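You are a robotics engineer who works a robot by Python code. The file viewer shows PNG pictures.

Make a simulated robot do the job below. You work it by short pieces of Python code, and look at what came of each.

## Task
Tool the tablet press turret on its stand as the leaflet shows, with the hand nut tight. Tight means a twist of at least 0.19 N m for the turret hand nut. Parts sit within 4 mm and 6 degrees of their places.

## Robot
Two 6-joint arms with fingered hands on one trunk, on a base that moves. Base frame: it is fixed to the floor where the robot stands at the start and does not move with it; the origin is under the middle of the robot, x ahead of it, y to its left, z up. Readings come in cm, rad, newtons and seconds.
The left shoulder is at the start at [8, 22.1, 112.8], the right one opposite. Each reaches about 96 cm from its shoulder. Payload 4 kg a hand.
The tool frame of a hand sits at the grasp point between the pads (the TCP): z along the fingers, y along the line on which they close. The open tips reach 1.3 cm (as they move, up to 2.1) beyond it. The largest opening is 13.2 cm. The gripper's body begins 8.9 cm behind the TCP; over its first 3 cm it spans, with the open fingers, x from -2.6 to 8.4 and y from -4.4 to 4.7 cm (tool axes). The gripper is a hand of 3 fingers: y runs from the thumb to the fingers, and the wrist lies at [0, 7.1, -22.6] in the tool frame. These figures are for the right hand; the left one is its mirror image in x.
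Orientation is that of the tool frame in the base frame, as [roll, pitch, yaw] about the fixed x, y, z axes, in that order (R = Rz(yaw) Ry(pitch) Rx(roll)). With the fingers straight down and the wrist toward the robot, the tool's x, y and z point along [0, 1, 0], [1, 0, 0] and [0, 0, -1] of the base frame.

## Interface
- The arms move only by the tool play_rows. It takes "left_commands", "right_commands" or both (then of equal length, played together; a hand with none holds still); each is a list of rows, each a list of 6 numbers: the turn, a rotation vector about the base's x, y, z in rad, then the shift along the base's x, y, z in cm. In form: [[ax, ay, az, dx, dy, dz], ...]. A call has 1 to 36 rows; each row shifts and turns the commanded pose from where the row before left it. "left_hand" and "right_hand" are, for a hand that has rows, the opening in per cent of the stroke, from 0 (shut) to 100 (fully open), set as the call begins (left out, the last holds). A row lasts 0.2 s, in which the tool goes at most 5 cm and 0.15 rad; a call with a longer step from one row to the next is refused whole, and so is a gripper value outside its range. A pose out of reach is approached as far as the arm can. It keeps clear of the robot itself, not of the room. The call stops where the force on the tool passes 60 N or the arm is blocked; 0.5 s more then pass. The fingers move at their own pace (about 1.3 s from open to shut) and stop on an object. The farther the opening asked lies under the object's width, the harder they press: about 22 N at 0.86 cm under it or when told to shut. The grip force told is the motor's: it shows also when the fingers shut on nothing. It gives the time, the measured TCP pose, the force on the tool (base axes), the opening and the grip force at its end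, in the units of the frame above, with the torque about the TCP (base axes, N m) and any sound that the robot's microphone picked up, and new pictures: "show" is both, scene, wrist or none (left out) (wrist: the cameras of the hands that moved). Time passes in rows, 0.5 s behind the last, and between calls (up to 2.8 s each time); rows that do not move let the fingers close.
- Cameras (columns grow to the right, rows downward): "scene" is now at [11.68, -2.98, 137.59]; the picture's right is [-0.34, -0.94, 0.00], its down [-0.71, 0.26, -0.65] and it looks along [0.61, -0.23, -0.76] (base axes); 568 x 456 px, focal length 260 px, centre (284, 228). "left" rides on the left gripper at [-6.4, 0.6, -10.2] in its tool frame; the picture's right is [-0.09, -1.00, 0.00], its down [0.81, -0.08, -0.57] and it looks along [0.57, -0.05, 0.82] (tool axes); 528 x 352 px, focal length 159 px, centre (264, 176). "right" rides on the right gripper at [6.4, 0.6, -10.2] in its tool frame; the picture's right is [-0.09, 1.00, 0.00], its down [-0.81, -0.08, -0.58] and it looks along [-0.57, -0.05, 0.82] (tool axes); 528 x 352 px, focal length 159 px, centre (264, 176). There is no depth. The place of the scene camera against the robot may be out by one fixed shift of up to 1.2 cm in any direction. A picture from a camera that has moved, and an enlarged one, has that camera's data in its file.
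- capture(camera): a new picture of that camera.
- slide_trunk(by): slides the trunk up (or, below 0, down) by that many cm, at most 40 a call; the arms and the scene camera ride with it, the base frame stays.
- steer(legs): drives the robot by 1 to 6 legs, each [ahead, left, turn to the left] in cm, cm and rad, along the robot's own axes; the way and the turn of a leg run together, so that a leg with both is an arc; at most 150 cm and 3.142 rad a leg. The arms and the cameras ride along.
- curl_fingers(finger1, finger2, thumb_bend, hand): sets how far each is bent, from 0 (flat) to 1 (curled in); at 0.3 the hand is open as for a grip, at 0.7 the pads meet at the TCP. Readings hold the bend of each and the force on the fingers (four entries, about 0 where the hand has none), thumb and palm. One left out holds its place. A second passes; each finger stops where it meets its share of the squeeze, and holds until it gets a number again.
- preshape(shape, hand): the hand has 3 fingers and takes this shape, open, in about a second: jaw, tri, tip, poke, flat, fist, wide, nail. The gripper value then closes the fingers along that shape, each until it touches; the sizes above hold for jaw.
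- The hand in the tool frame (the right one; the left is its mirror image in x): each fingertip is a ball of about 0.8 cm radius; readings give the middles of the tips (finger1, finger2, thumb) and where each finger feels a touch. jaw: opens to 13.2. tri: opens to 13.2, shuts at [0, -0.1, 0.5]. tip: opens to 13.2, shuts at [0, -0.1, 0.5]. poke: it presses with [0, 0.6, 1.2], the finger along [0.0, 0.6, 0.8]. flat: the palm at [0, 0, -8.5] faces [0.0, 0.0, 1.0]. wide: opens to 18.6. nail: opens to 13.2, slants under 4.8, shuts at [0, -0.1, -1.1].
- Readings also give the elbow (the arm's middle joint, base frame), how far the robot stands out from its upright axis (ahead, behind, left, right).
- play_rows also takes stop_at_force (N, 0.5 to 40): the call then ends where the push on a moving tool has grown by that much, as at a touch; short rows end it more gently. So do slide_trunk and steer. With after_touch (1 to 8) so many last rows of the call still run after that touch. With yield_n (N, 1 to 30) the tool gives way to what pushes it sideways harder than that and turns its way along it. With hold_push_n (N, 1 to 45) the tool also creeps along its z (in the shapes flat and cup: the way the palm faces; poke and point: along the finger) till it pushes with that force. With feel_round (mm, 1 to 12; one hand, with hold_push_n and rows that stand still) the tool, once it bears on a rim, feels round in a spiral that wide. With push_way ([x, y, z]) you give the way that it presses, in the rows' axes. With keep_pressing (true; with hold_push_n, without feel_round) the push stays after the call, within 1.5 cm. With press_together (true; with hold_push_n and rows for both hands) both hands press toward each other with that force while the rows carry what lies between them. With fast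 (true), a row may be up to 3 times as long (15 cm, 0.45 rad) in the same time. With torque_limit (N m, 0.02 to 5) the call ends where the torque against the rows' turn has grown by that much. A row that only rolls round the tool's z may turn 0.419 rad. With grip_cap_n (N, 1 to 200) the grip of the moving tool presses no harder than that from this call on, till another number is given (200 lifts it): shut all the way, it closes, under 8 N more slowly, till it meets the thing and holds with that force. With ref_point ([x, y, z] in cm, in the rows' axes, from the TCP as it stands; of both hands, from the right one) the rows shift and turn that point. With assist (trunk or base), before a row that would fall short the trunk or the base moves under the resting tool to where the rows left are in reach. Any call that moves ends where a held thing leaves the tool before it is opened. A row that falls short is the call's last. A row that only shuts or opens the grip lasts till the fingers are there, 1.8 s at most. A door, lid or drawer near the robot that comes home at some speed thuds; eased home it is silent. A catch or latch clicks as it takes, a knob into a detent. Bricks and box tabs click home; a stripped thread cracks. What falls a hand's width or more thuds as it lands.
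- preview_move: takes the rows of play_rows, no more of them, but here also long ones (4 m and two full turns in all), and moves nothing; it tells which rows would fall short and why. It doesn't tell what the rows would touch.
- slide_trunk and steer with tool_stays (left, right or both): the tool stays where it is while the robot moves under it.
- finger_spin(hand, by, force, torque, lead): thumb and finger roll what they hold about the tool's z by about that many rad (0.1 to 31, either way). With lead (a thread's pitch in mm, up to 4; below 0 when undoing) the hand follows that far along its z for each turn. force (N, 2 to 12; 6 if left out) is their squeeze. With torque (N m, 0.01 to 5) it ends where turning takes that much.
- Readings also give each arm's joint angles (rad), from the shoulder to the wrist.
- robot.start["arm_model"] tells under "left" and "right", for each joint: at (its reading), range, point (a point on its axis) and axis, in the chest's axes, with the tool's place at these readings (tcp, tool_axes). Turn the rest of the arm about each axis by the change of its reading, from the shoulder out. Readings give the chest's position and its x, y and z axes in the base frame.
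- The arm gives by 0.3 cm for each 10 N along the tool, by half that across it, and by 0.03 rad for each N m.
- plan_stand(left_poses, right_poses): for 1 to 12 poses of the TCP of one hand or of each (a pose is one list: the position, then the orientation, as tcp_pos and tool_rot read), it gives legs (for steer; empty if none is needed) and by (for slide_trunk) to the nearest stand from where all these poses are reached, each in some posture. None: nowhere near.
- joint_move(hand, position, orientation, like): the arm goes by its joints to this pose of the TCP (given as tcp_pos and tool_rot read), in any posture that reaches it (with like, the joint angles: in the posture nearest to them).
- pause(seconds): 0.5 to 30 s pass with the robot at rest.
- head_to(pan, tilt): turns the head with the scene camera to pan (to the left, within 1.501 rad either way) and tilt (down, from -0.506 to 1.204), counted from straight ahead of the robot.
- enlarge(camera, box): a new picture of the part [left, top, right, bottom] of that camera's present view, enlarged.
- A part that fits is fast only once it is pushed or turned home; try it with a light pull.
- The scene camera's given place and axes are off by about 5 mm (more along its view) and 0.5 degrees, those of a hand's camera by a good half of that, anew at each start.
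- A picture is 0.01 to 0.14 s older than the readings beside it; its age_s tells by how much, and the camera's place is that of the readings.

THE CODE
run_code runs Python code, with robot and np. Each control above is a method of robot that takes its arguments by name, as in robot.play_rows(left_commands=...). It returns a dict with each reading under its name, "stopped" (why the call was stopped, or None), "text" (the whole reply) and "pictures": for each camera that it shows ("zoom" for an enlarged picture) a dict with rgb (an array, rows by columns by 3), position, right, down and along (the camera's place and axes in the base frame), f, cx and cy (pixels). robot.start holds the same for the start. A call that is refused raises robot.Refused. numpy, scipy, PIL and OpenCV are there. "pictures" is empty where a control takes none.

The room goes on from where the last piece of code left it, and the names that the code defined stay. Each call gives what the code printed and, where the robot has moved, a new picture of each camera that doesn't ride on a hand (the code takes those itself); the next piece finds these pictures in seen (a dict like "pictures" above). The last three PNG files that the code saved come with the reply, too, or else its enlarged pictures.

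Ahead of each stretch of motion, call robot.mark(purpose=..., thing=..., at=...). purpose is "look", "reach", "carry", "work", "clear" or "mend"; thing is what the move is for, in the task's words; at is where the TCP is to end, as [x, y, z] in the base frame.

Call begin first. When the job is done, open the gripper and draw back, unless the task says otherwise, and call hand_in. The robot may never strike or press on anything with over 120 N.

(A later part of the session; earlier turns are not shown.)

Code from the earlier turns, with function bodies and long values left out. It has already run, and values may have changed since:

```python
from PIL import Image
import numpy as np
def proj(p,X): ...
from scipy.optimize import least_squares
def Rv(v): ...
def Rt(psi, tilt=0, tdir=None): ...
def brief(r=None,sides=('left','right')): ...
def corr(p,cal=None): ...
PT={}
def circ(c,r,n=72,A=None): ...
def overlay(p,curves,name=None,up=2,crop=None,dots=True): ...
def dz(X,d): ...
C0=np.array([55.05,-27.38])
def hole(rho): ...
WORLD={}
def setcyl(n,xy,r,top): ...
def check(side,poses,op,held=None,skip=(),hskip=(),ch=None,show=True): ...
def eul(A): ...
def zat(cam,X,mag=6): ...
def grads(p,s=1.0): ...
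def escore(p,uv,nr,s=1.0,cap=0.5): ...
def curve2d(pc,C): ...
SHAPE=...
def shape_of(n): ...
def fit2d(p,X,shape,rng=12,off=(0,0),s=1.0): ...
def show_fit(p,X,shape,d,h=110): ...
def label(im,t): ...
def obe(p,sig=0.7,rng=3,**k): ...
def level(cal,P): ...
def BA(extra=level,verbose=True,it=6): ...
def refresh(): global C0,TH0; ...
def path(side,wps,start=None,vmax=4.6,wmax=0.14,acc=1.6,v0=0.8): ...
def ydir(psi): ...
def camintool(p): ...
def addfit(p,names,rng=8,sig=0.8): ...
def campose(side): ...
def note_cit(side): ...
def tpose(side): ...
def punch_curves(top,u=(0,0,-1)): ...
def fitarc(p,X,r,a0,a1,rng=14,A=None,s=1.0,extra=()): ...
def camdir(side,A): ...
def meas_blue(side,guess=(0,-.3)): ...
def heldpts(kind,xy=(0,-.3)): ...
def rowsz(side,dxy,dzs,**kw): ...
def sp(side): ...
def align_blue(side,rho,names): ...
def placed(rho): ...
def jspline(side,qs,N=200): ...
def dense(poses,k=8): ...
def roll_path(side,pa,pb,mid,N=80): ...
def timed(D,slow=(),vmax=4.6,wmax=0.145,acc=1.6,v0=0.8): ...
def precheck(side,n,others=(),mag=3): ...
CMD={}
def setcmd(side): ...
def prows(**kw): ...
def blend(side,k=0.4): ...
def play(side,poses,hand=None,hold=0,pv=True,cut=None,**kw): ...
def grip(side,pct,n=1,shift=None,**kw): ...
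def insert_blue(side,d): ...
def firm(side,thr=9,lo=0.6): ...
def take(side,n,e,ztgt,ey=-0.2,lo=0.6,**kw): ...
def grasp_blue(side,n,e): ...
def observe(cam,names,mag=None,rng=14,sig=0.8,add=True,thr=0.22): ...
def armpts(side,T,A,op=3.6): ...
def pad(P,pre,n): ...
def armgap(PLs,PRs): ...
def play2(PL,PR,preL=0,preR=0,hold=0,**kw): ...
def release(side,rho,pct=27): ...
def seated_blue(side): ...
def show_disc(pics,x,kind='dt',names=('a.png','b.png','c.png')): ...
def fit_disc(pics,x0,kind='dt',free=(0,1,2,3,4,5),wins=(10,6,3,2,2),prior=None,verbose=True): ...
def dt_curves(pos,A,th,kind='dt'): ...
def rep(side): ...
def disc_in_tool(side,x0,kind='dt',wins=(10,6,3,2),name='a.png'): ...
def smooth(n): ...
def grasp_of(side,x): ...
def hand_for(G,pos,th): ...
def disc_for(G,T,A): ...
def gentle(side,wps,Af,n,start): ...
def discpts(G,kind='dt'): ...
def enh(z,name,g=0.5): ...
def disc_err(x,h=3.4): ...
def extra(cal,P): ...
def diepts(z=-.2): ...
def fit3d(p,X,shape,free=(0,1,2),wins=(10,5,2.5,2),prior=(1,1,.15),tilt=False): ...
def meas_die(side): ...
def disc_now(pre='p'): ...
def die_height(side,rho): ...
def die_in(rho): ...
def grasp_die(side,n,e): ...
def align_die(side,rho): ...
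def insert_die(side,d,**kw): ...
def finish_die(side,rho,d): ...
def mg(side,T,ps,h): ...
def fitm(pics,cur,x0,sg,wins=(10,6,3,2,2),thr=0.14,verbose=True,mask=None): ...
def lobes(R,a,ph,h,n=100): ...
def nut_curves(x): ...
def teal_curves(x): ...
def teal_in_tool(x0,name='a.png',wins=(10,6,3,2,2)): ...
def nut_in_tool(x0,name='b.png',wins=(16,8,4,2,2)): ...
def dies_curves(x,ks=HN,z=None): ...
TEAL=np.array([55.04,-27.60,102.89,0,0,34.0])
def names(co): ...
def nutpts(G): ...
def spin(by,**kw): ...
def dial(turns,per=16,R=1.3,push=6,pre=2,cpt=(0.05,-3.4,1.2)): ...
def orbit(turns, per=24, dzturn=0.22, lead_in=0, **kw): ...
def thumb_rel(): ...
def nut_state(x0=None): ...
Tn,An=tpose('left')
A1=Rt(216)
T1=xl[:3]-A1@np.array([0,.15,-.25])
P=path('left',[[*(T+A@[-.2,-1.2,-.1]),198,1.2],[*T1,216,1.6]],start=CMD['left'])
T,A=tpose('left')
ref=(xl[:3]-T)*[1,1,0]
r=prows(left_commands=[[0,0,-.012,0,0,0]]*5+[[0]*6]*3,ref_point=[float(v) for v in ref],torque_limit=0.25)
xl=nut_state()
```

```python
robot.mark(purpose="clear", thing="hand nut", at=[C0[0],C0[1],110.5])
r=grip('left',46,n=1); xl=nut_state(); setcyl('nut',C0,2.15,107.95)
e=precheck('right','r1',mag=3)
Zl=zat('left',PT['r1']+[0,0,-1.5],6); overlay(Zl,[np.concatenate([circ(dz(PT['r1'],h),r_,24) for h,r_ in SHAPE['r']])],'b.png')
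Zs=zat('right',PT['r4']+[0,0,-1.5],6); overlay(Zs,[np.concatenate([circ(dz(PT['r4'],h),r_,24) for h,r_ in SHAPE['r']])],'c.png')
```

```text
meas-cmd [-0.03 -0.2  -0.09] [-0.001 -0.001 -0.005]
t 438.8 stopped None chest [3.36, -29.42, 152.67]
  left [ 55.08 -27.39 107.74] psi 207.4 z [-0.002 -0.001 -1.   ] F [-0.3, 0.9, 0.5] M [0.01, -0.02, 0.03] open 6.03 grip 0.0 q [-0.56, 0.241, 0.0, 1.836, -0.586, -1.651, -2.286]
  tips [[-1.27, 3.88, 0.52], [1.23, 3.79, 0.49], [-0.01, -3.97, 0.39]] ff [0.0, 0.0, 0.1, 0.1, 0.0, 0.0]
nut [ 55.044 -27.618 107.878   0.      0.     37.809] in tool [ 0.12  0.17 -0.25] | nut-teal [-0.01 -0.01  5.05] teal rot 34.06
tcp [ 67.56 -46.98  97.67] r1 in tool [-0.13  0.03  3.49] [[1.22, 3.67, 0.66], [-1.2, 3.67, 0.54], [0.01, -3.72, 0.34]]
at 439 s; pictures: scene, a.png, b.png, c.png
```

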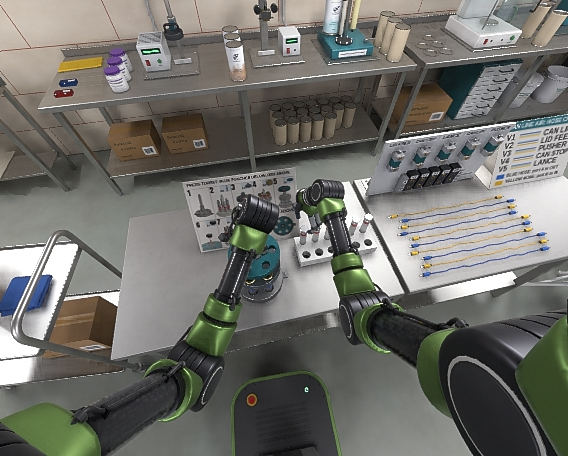

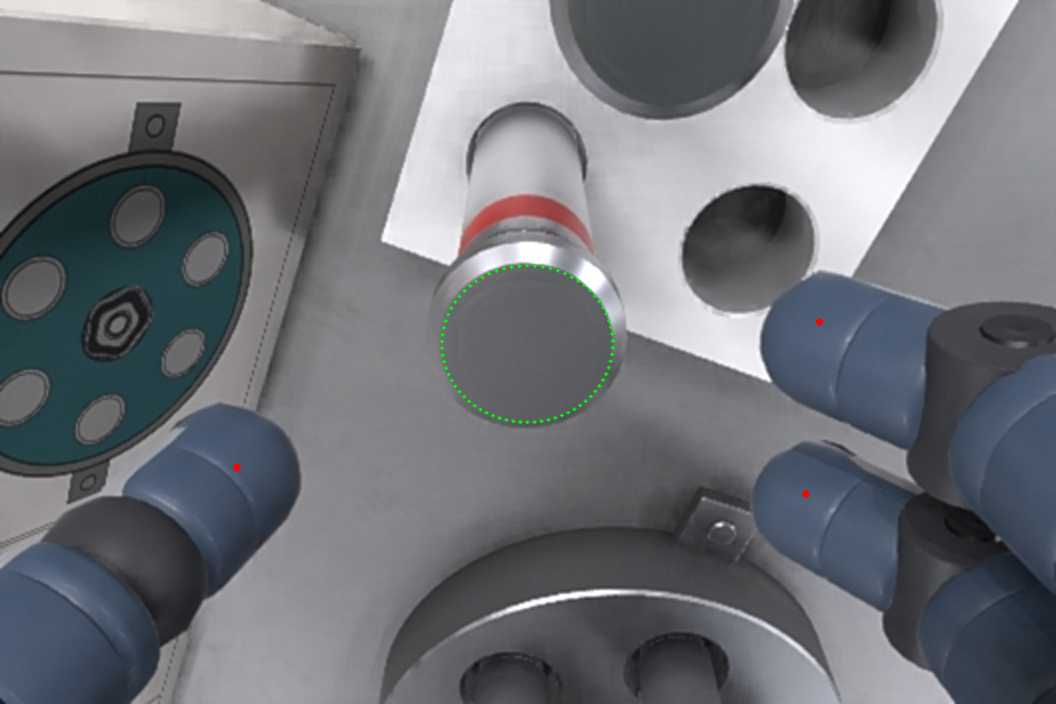

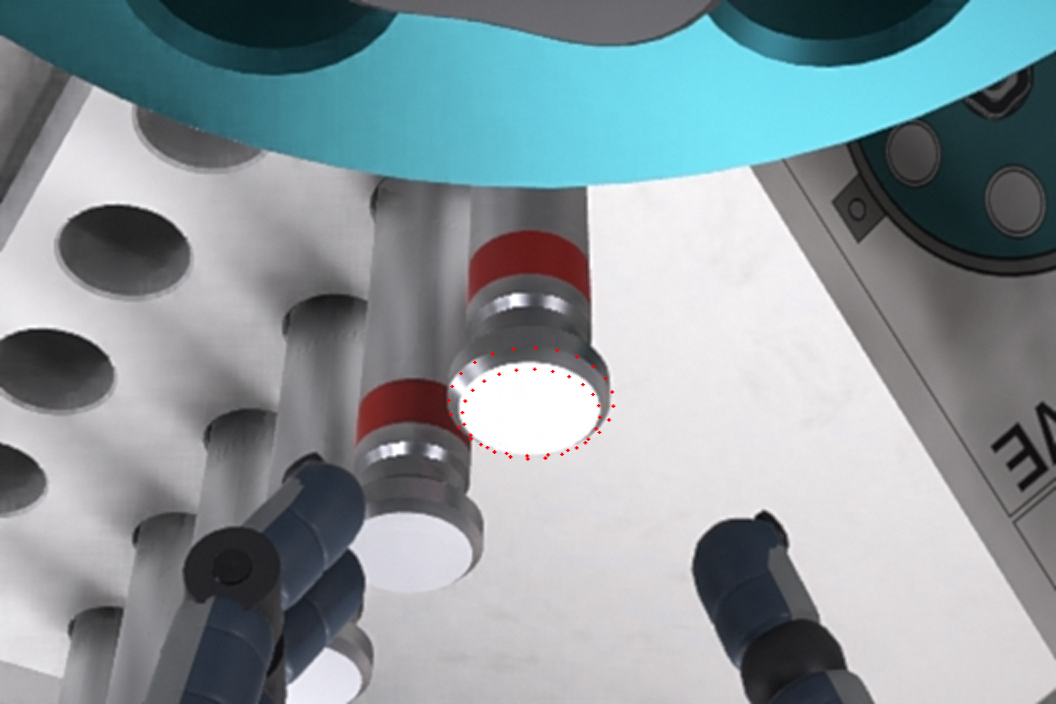

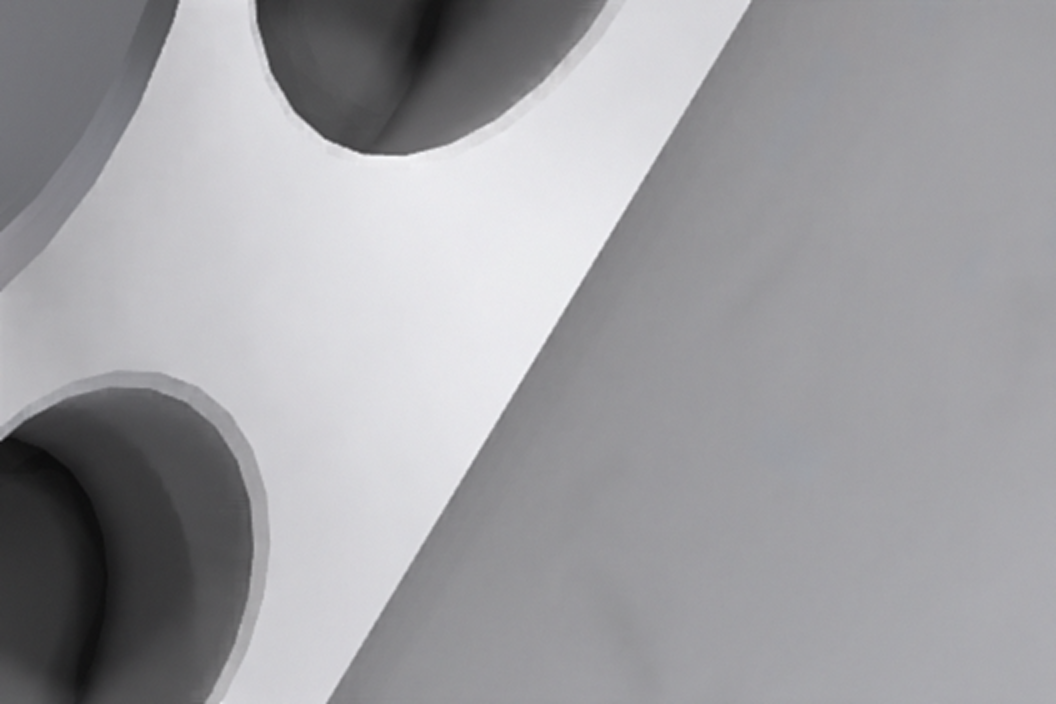

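```python
T,A=CMD['left']; PL=path('left',[[T[0],T[1],110.6,207.4,1.5],[54,-19,111.5,207],[52,-5.5,110,207]],start=CMD['left']); check('left',PL[3:],6)
T,A=CMD['right']; Tn=tpose('right')[0]; ZG=-.42; dR=A@np.array([e[0],e[1]+.15,e[2]-ZG]); print(dR.round(2))
PR=path('right',[[*(T+dR*[1,1,.4]),210,1.0],[*(T+dR),210,.9]],start=CMD['right']); check('right',PR,5.0,skip=('r1',))
robot.mark(purpose="reach", thing="red punch (the left hand draws clear of the nut)", at=[*PT['r1'][:2],PT['r1'][2]+ZG])
play2(PL,PR,preR=2,right_hand=38)
e=precheck('right','r1',mag=2.5)
Zl=zat('left',np.r_[C0,106],6); xt_=fitm([zat('left',TEAL[:3],2.5)],teal_curves,TEAL,[.5,.5,.3,.005,.005,1],wins=(8,4,2,2))
overlay(Zl,[],'b.png',up=3); overlay(Zl,[circ(xt_[:3]+[0,0,2.55],1.2,40),circ(xt_[:3]+[0,0,2.55],2.05,60),np.concatenate(nut_curves(np.r_[xt_[:3]+[0,0,5.05],0,0,37.8]))],'c.png',up=3)
```

```text
left n 7 margin 0.27@6 jump 0.11 [('nut', 2.0, 0), ('thread', 3.69, 0), ('tealhub', 4.43, 0), ('hex', 4.76, 0), ('teal', 6.89, 0), ('leaf', 20.13, 0)]
[-0.23  0.03 -3.91]
right n 6 margin 0.42@0 jump 0.02 [('r2', 1.19, 4), ('leaf', 4.84, 5), ('r3', 5.61, 5), ('rack', 8.0, 5), ('r4', 10.42, 5), ('teal', 11.67, 5)]
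arm gap (np.float64(10.91171728484262), 0) rows 9
   meas-cmd [-0.12 -0.27  0.14] [-0.002  0.    -0.001]
   meas-cmd [0.09 0.1  0.1 ] [ 0.004  0.001 -0.003]
t 441.8 stopped None chest [3.33, -29.44, 152.58]
  left [ 51.94  -5.65 110.23] psi 207.0 z [-0.001 -0.003 -1.   ] F [0.2, 0.5, -0.6] M [0.0, -0.01, 0.01] open 6.03 grip 0.1 q [-0.052, 0.03, 0.0, 2.189, -0.321, -1.585, -2.735]
  right [ 67.31 -46.66  93.64] psi 209.8 z [ 0.     0.005 -1.   ] F [-0.1, -0.2, 0.3] M [0.0, 0.01, -0.02] open 5.06 grip 0.1 q [-0.014, 0.321, 0.0, 1.304, 0.375, -1.021, 2.545]
tcp [ 67.33 -46.75  93.75] r1 in tool [ 0.07 -0.05 -0.42] [[1.15, 3.29, 0.47], [-1.11, 3.34, 0.56], [-0.03, -3.37, 0.43]]
fit [ 55.057 -27.725 102.817   0.004   0.001  33.952] n 512 median 0.2
at 442 s; pictures: scene, a.png, b.png, c.png
```

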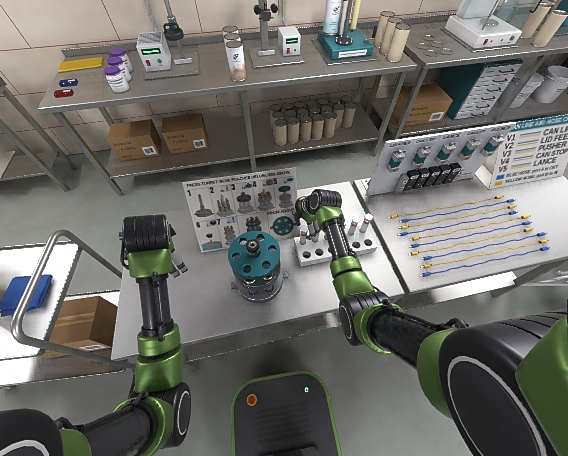

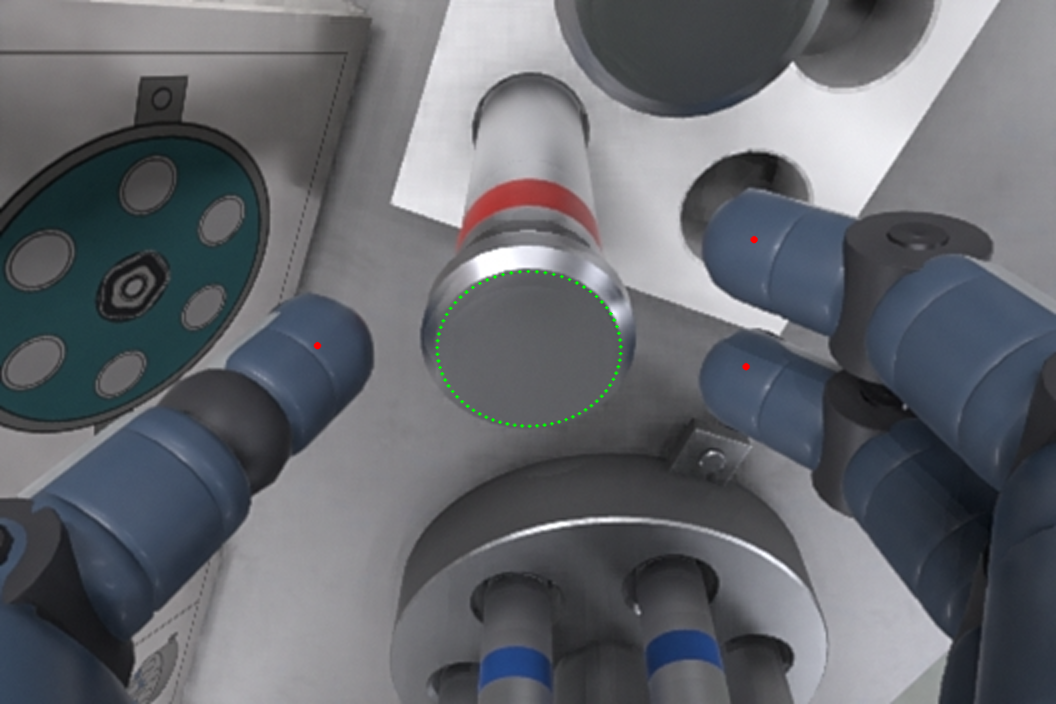

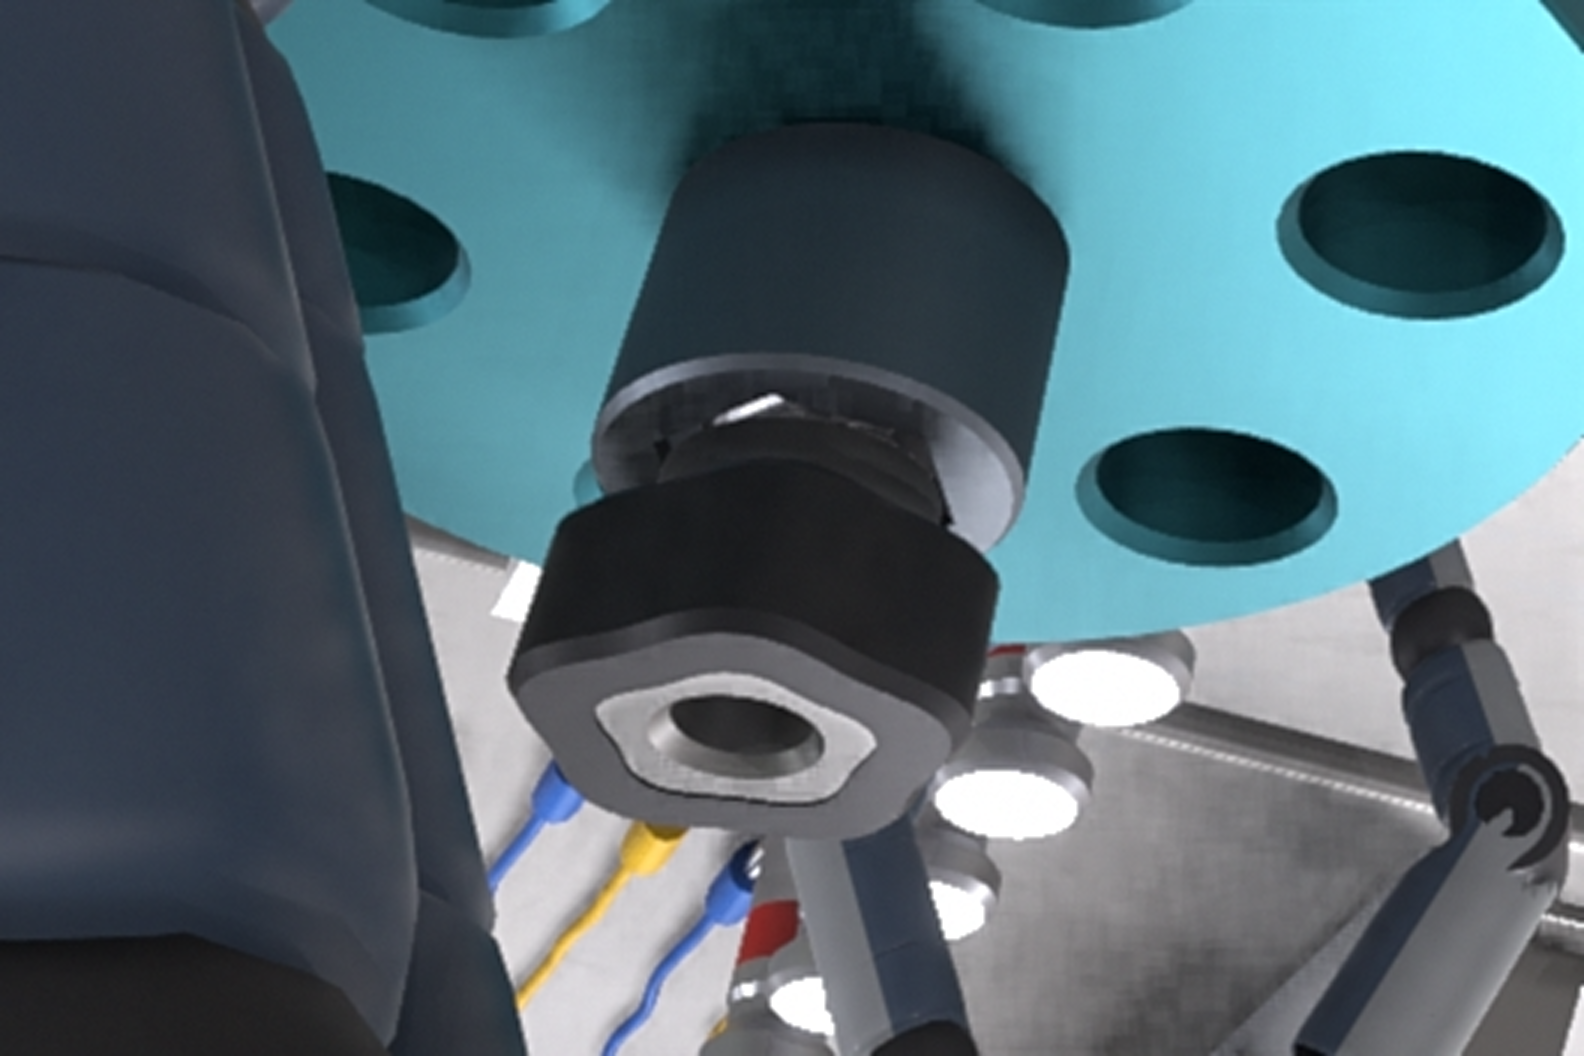

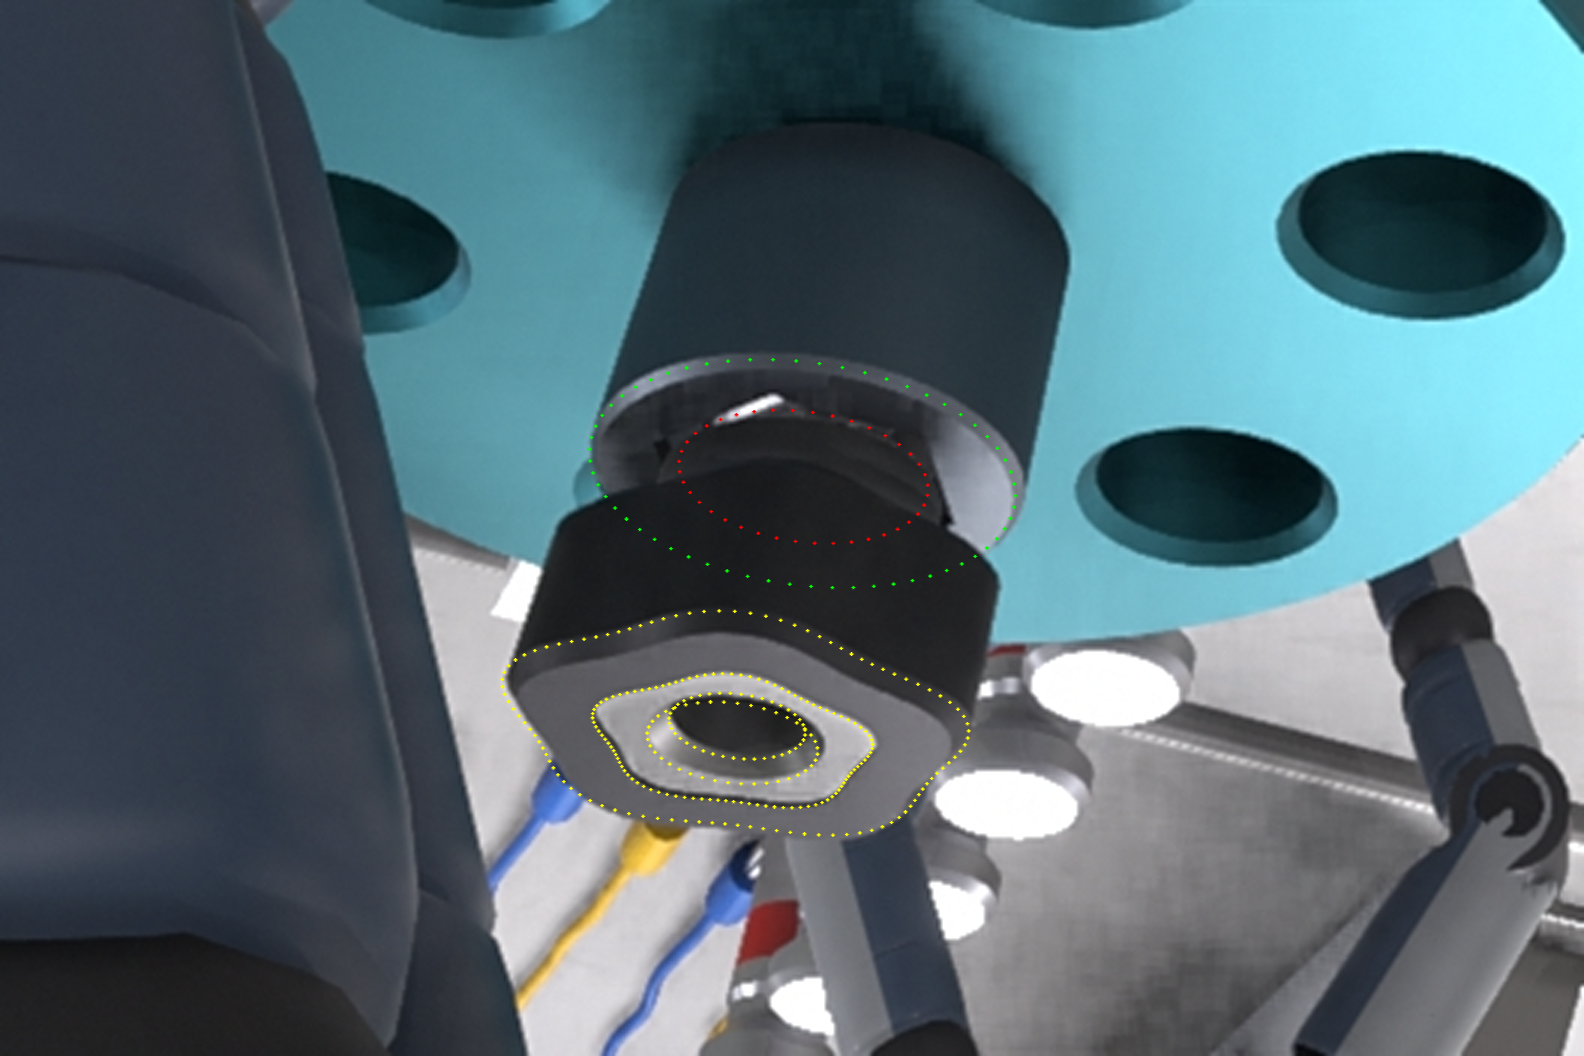

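```python
im=overlay(Zl,[],None,up=4,crop=(xt_[:3]+[0,0,2.9],380)).astype(float); Image.fromarray((255*np.clip(im/110,0,1)**.7).astype(np.uint8)).save('b.png')
def red_curves(x):
    A=Rv([x[3],x[4],0]); return [circ([0,0,h],r_,48)@A.T+x[:3] for h,r_ in SHAPE['r']]
def head_now(X0,name=None):
    T,A=tpose('right'); Z=zat('right',X0,3); x=fitm([Z],red_curves,np.r_[X0,0,0],[1,1,.5,.03,.03],wins=(14,7,3,2,2),verbose=False)
    if name: overlay(Z,[np.concatenate(red_curves(x))],name)
    print('head in tool',(A.T@(x[:3]-T)).round(2),'at',x[:3].round(2),'tilt',x[3:].round(3)); return x
xh=head_now(PT['r1'])
r=grip('right',0,n=5,grip_cap_n=200); firm('right',thr=9,lo=1.5); rep('right')
xh=head_now(xh[:3],'a.png')
```

```text
head in tool [ 0.05 -0.05 -0.36] at [ 67.4  -46.77  94.11] tilt [0.036 0.002]
   meas-cmd [0.06 0.05 0.01] [ 0.002  0.001 -0.001]
t 444.1 stopped None chest [3.35, -29.45, 152.58]
  right [ 67.32 -46.66  93.6 ] psi 209.9 z [ 0.     0.005 -1.   ] F [0.0, 0.7, 0.2] M [-0.01, -0.02, 0.01] open 2.47 grip 17.0 q [-0.014, 0.321, 0.0, 1.304, 0.375, -1.021, 2.545]
  tips [[1.22, 2.2, 0.51], [-1.26, 2.02, 0.46], [0.02, -1.8, 0.31]] ff [8.8, 7.0, 0.0, 0.0, 15.9, 0.0]
   F [0.12, 0.17, 0.15] M [-0.01, -0.02, 0.01] grip 17.0 open 2.47 ff [8.8, 7.0, 0.0, 0.0, 15.9, 0.0] 
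   tips [[1.22, 2.2, 0.51], [-1.26, 2.02, 0.46], [0.02, -1.8, 0.31]] touch [[0.88, 1.7, 0.52], [-0.83, 1.46, 0.4], [0.12, -1.17, 0.42]] bend [0.62, 0.63, 0.63]
head in tool [-0.26  0.28  0.12] at [ 66.96 -46.68  93.58] tilt [0.094 0.021]
at 444 s; pictures: scene, b.png, a.png
```

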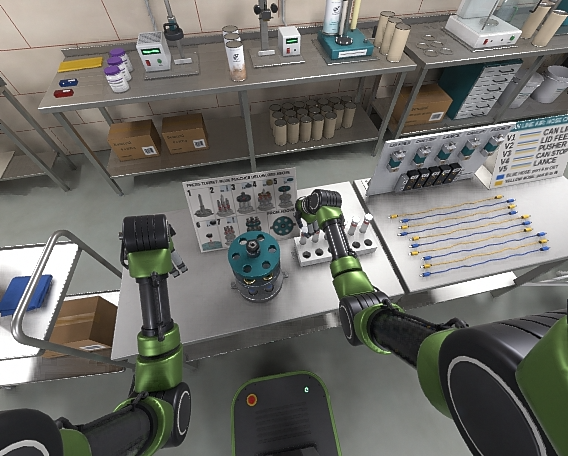

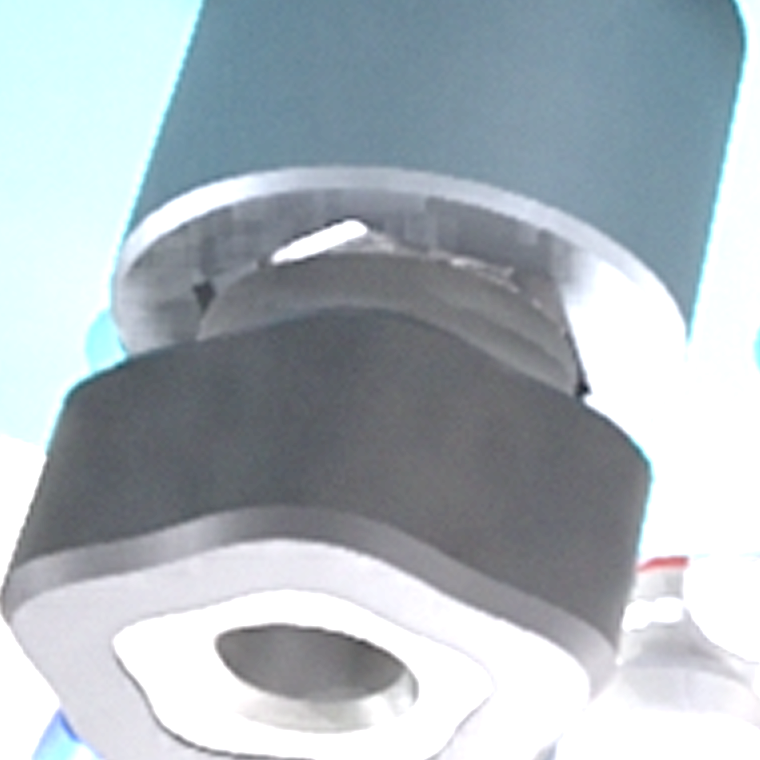

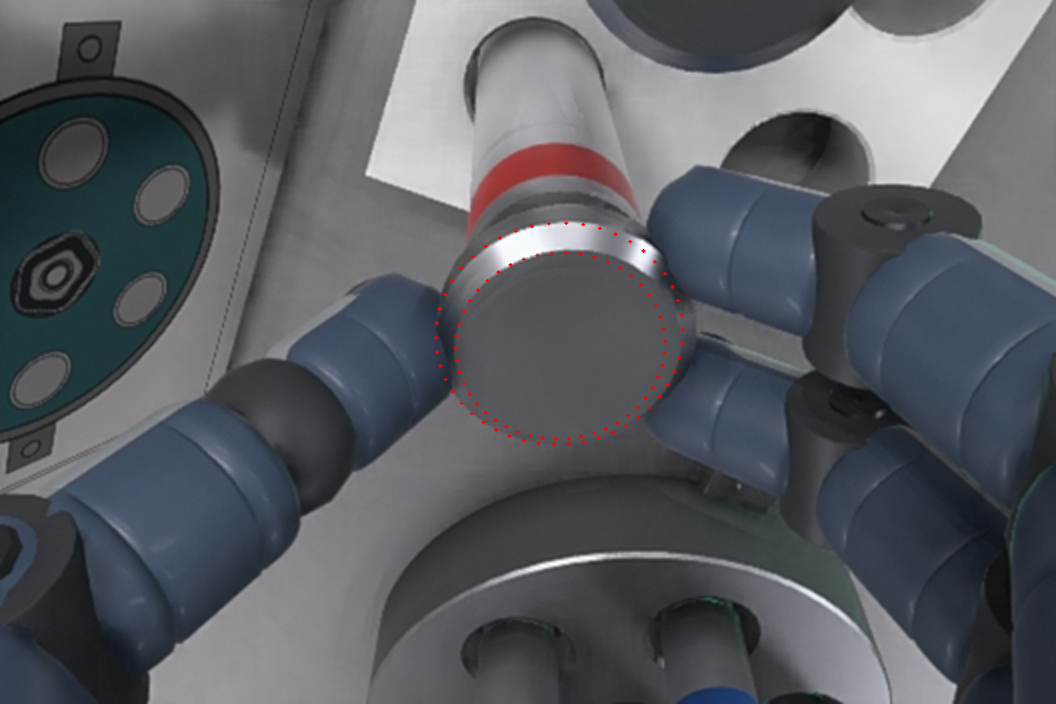

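```python
robot.mark(purpose="carry", thing="red punch", at=[*hole(94)[:2],107.8])
WORLD.pop('r1',None)
T,A=CMD['right']; sh=A@np.array([0,-.15,0])
P=path('right',[[T[0]+sh[0],T[1]+sh[1],T[2]+1.0,210,.5],[T[0]+sh[0],T[1]+sh[1],T[2]+5.5,210,1.3],[T[0]-.5,T[1]+.5,T[2]+10,212,1.6]],start=CMD['right'],v0=.3)
play('right',P); rep('right')
T,A=tpose('right'); Xh=T+A@np.array([.05,.3,-.36]); xh=head_now(Xh)
Zw=zat('right',xh[:3]+[0,0,-5],3); overlay(Zw,[np.concatenate(red_curves(xh))],'a.png')
Zs=zat('scene',xh[:3]+[0,0,-7],6); overlay(Zs,[xh[:3]+[0,0,-13.34]],'b.png')
Zl=zat('left',xh[:3]+[0,0,-9],6); overlay(Zl,[xh[:3]+[0,0,-13.34]],'c.png')
```

```text
meas-cmd [-0.08  0.11 -0.  ] [ 0.006  0.    -0.001]
t 446.4 stopped None chest [3.5, -29.36, 152.69]
  right [ 66.64 -46.32 103.64] psi 211.9 z [ 0.     0.006 -1.   ] F [0.8, 0.5, -5.1] M [-0.02, -0.04, 0.01] open 2.44 grip 21.8 q [-0.021, 0.33, 0.0, 1.581, 0.349, -1.297, 2.625]
   F [0.8, 0.5, -5.1] M [-0.02, -0.04, 0.01] grip 21.8 open 2.44 ff [10.4, 9.2, 0.0, 0.0, 18.5, 0.0] 
   tips [[1.16, 2.08, 0.48], [-1.26, 2.02, 0.46], [0.02, -1.8, 0.31]] touch [[0.82, 1.72, 0.54], [-0.79, 1.46, 0.4], [0.04, -1.17, 0.38]] bend [0.62, 0.63, 0.64]
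head in tool [ 0.11  0.37 -0.46] at [ 66.44 -46.48 104.15] tilt [ 0.029 -0.004]
at 446 s; pictures: scene, a.png, b.png, c.png
```

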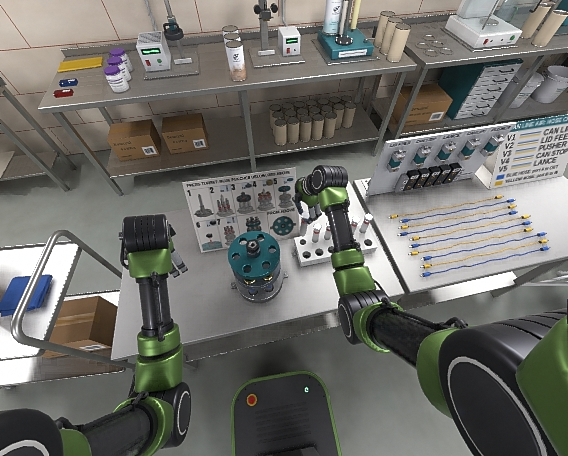

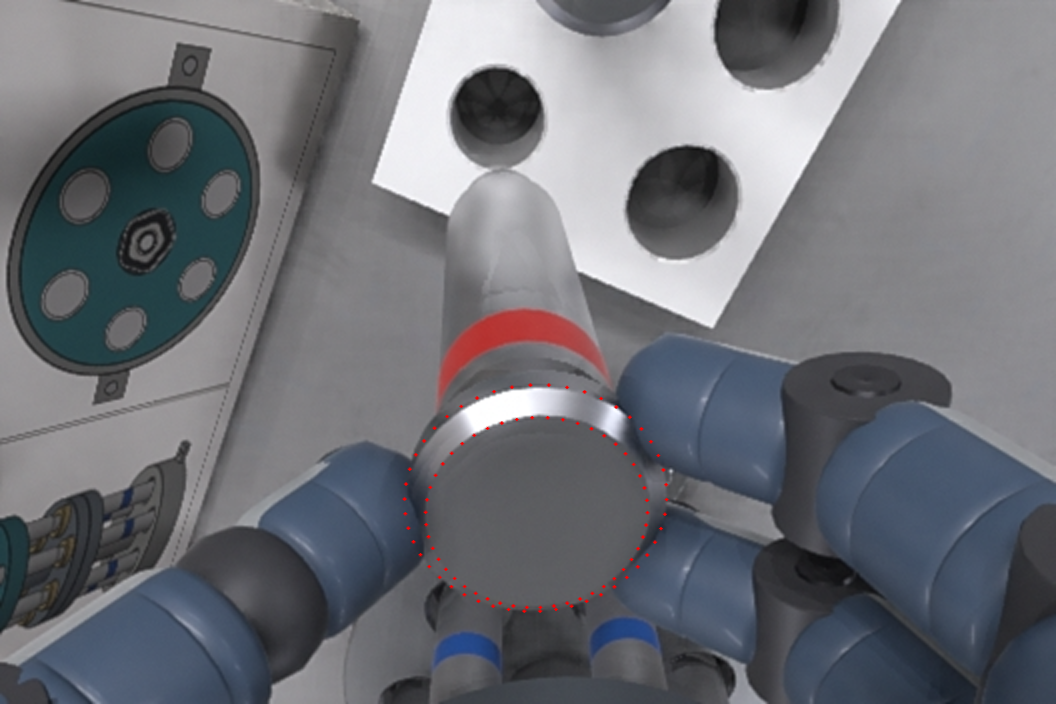

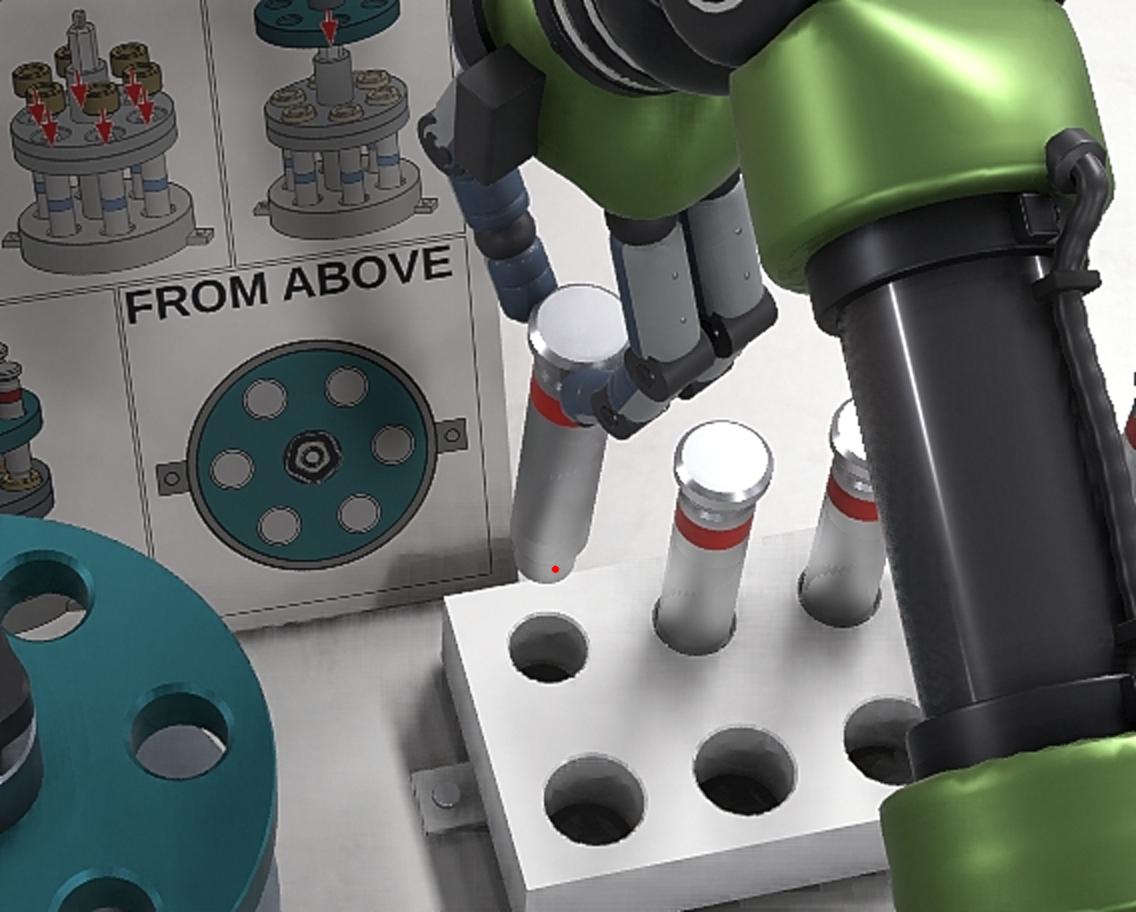

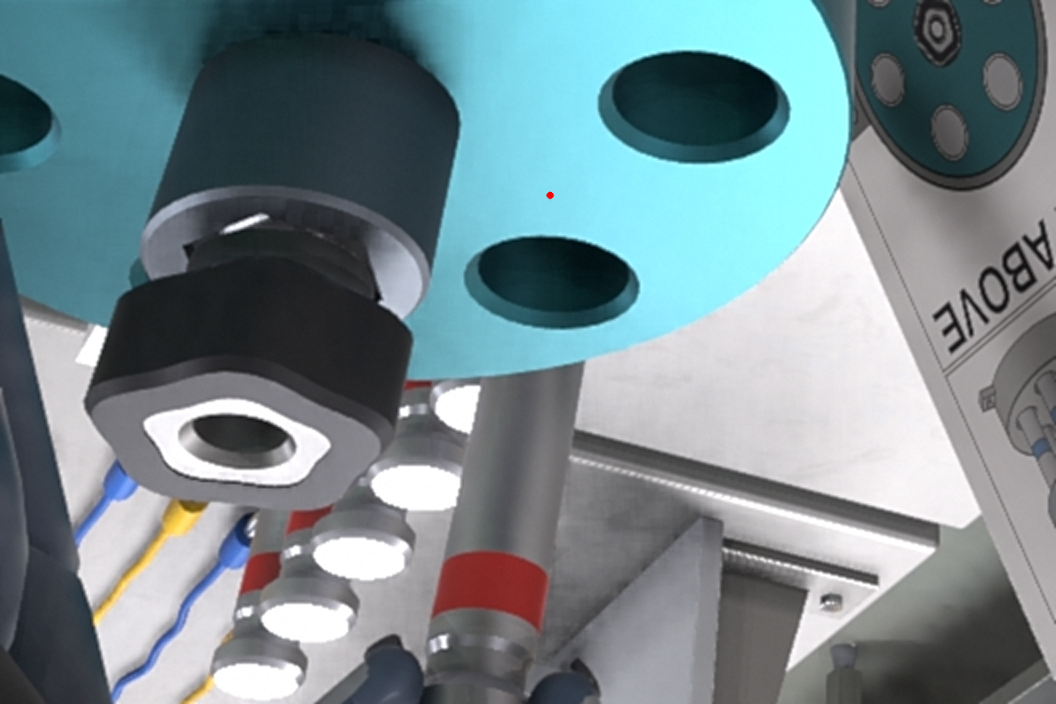

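```python
PS=dict(b1=2.2,b2=3.3,hb=11.2,ht=13.2,rt=.95,rb=1.27)
def punch_edges(x,cam,P=None):
    P=P or PS; A=Rv([x[3],x[4],0]); c=A.T@(cam-x[:3]); az=np.arctan2(c[1],c[0]); dist=np.hypot(c[0],c[1])
    def arc(r,h,w,n=24): t=az+np.radians(np.linspace(-w,w,n)); return np.c_[r*np.cos(t),r*np.sin(t),np.full(n,-h)]
    out=[arc(1.32,0,175,48),arc(1.59,.28,60),arc(P['rb'],P['b1'],60),arc(P['rb'],P['b2'],60),arc(P['rb'],P['hb'],75),arc(P['rt'],P['ht'],50)]
    for s in (1,-1):
        t=az+s*np.arccos(P['rb']/dist); hs=np.linspace(2.5,P['hb']-.3,36); out.append(np.c_[np.full(36,P['rb']*np.cos(t)),np.full(36,P['rb']*np.sin(t)),-hs])
    return [C@A.T+x[:3] for C in out]
def fite(pics,cur,x0,sg,wins=(10,6,3,2,2),thr=.12,keep=None):
    x0=np.array(x0,float); x=x0.copy(); sg=np.array(sg,float); free=np.where(sg>0)[0]; pcs=[corr(p) for p in pics]
    for w in wins:
        data=[]
        for p,pc in zip(pics,pcs):
            Cs=cur(x,pc['position']); uvs=[proj(pc,C) for C in Cs]; gs=[np.gradient(u,axis=0) for u in uvs]; uv=np.concatenate(uvs); g_=np.concatenate(gs); nr=np.c_[g_[:,1],-g_[:,0]]; nr/=np.linalg.norm(nr,axis=1,keepdims=True)+1e-9
            t=np.arange(-w,w+.01,.25); S=escore(p,uv[None]+t[:,None,None]*nr[None],nr[None],1.0,cap=.8)*np.exp(-.5*(t/w/1.2)**2)[:,None]
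            k=S.argmax(0); s=S.max(0); ok=(s>thr)&(k>0)&(k<len(t)-1)
            if keep is not None: ok&=keep(np.concatenate(Cs))
            data.append((pc,uv+t[k][:,None]*nr,nr,ok,s))
        def f(v):
            y=x.copy(); y[free]=v
            return np.concatenate([(((proj(pc,np.concatenate(cur(y,pc['position'])))-tg)*nr).sum(1)*np.sqrt(s))[ok] for pc,tg,nr,ok,s in data]+[(y-x0)[free]/sg[free]])
        res=least_squares(f,x[free],loss='cauchy',f_scale=max(.4,w/8),x_scale=np.minimum(sg[free],8)); x[free]=res.x
    fite.q=(len(res.fun),round(float(np.median(np.abs(res.fun))),2)); return x
kk=('b1','b2','hb','ht'); cur2=lambda x,cam: punch_edges(x,cam,{**PS,**dict(zip(kk,x[5:]))})
x0=np.r_[xh[:3],.02,-.02,[PS[k] for k in kk]]
xa=fite([Zw],cur2,x0,[.3,.3,.2,.05,.05,.3,.3,1,.1],wins=(14,8,4,2,2)); print(xa.round(3),fite.q)
xb=fite([Zs],cur2,xa,[.3,.3,.05,.05,.05,.3,.3,1,.1],wins=(8,4,2,2)); print(xb.round(3),fite.q)
overlay(Zw,[np.concatenate(cur2(xa,corr(Zw)['position']))],'a.png'); overlay(Zs,[np.concatenate(cur2(xb,corr(Zs)['position']))],'b.png',up=3,crop=(xb[:3]+[0,0,-7],330))
```

```text
[ 66.432 -46.51  104.237   0.027  -0.026   2.432   3.625  11.929  13.89 ] (240, 0.17)
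[ 66.337 -46.465 104.235   0.011  -0.06    2.484   3.697  13.242  13.896] (224, 0.2)
at 446 s; pictures: a.png, b.png
```

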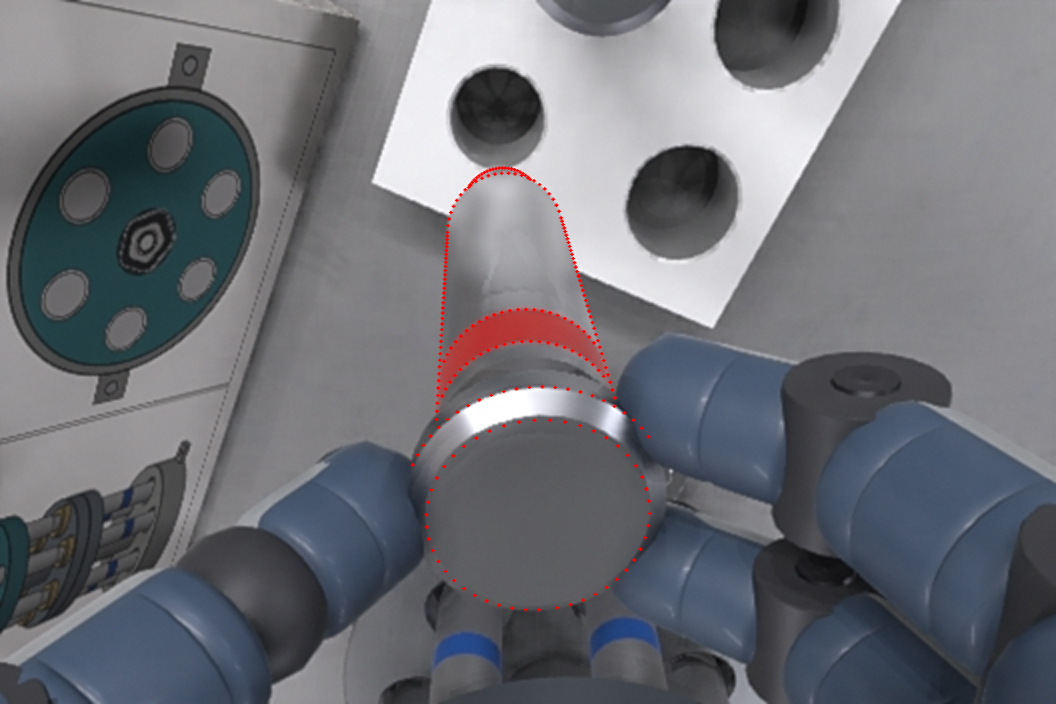

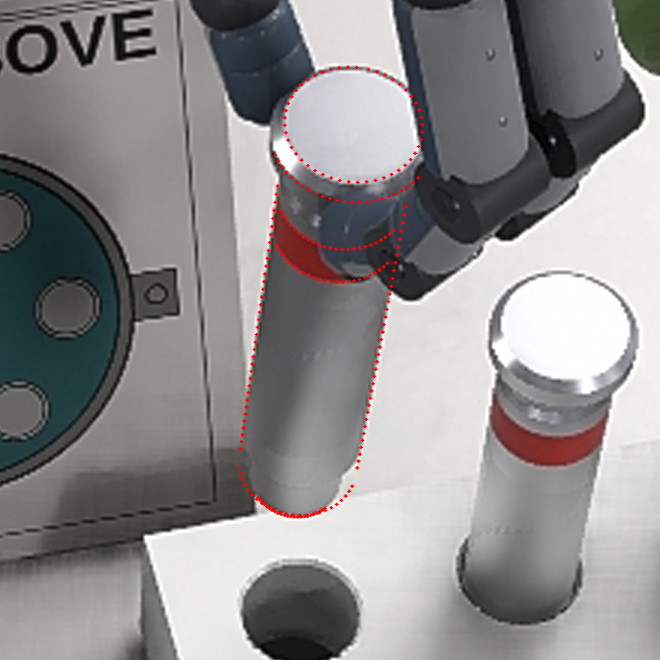

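```python
kk=('b1','b2','rb'); x2=fite([Zs],lambda x,cam: punch_edges(x,cam,{**PS,**dict(zip(kk,x[5:]))}),np.r_[PT['r2'],0,0,2.3,3.5,1.27],[.3,.3,0,0,0,.5,.5,.1],wins=(6,4,2,2),keep=lambda C:C[:,2]>86); print(x2.round(3),fite.q)
PS.update(b1=x2[5],b2=x2[6])
camS=corr(Zs)['position']
def cur3(x,cam):
    y=x[:5].copy()
    if np.allclose(cam,camS): y[:2]+=x[5:7]
    return punch_edges(y,cam,{**PS,'hb':x[7],'ht':x[8]})
for ht_s in (0,.5):
    x3=fite([Zw,Zs],cur3,np.r_[xa[:3],.03,-.025,-.08,.03,11.5,13.25],[.3,.3,.2,.05,.05,.2,.2,1,ht_s],wins=(5,3,2,2)); print(x3.round(3),fite.q)
overlay(Zw,[np.concatenate(cur3(x3,corr(Zw)['position']))],'a.png',up=4,crop=(x3[:3]+[0,0,-5],400)); overlay(Zs,[np.concatenate(cur3(x3,camS)),np.concatenate(punch_edges(x2,camS))],'b.png',up=5,crop=(xb[:3]+[0,0,-7],500))
```

```text
[ 67.726 -52.009  94.164   0.      0.      2.364   3.515   1.255] (169, 0.17)
[ 66.407 -46.489 104.151   0.019  -0.034  -0.046   0.021  11.429  13.25 ] (445, 0.18)
[ 66.411 -46.493 104.164   0.019  -0.034  -0.063   0.029  11.411  13.219] (445, 0.18)
at 446 s; pictures: a.png, b.png
```

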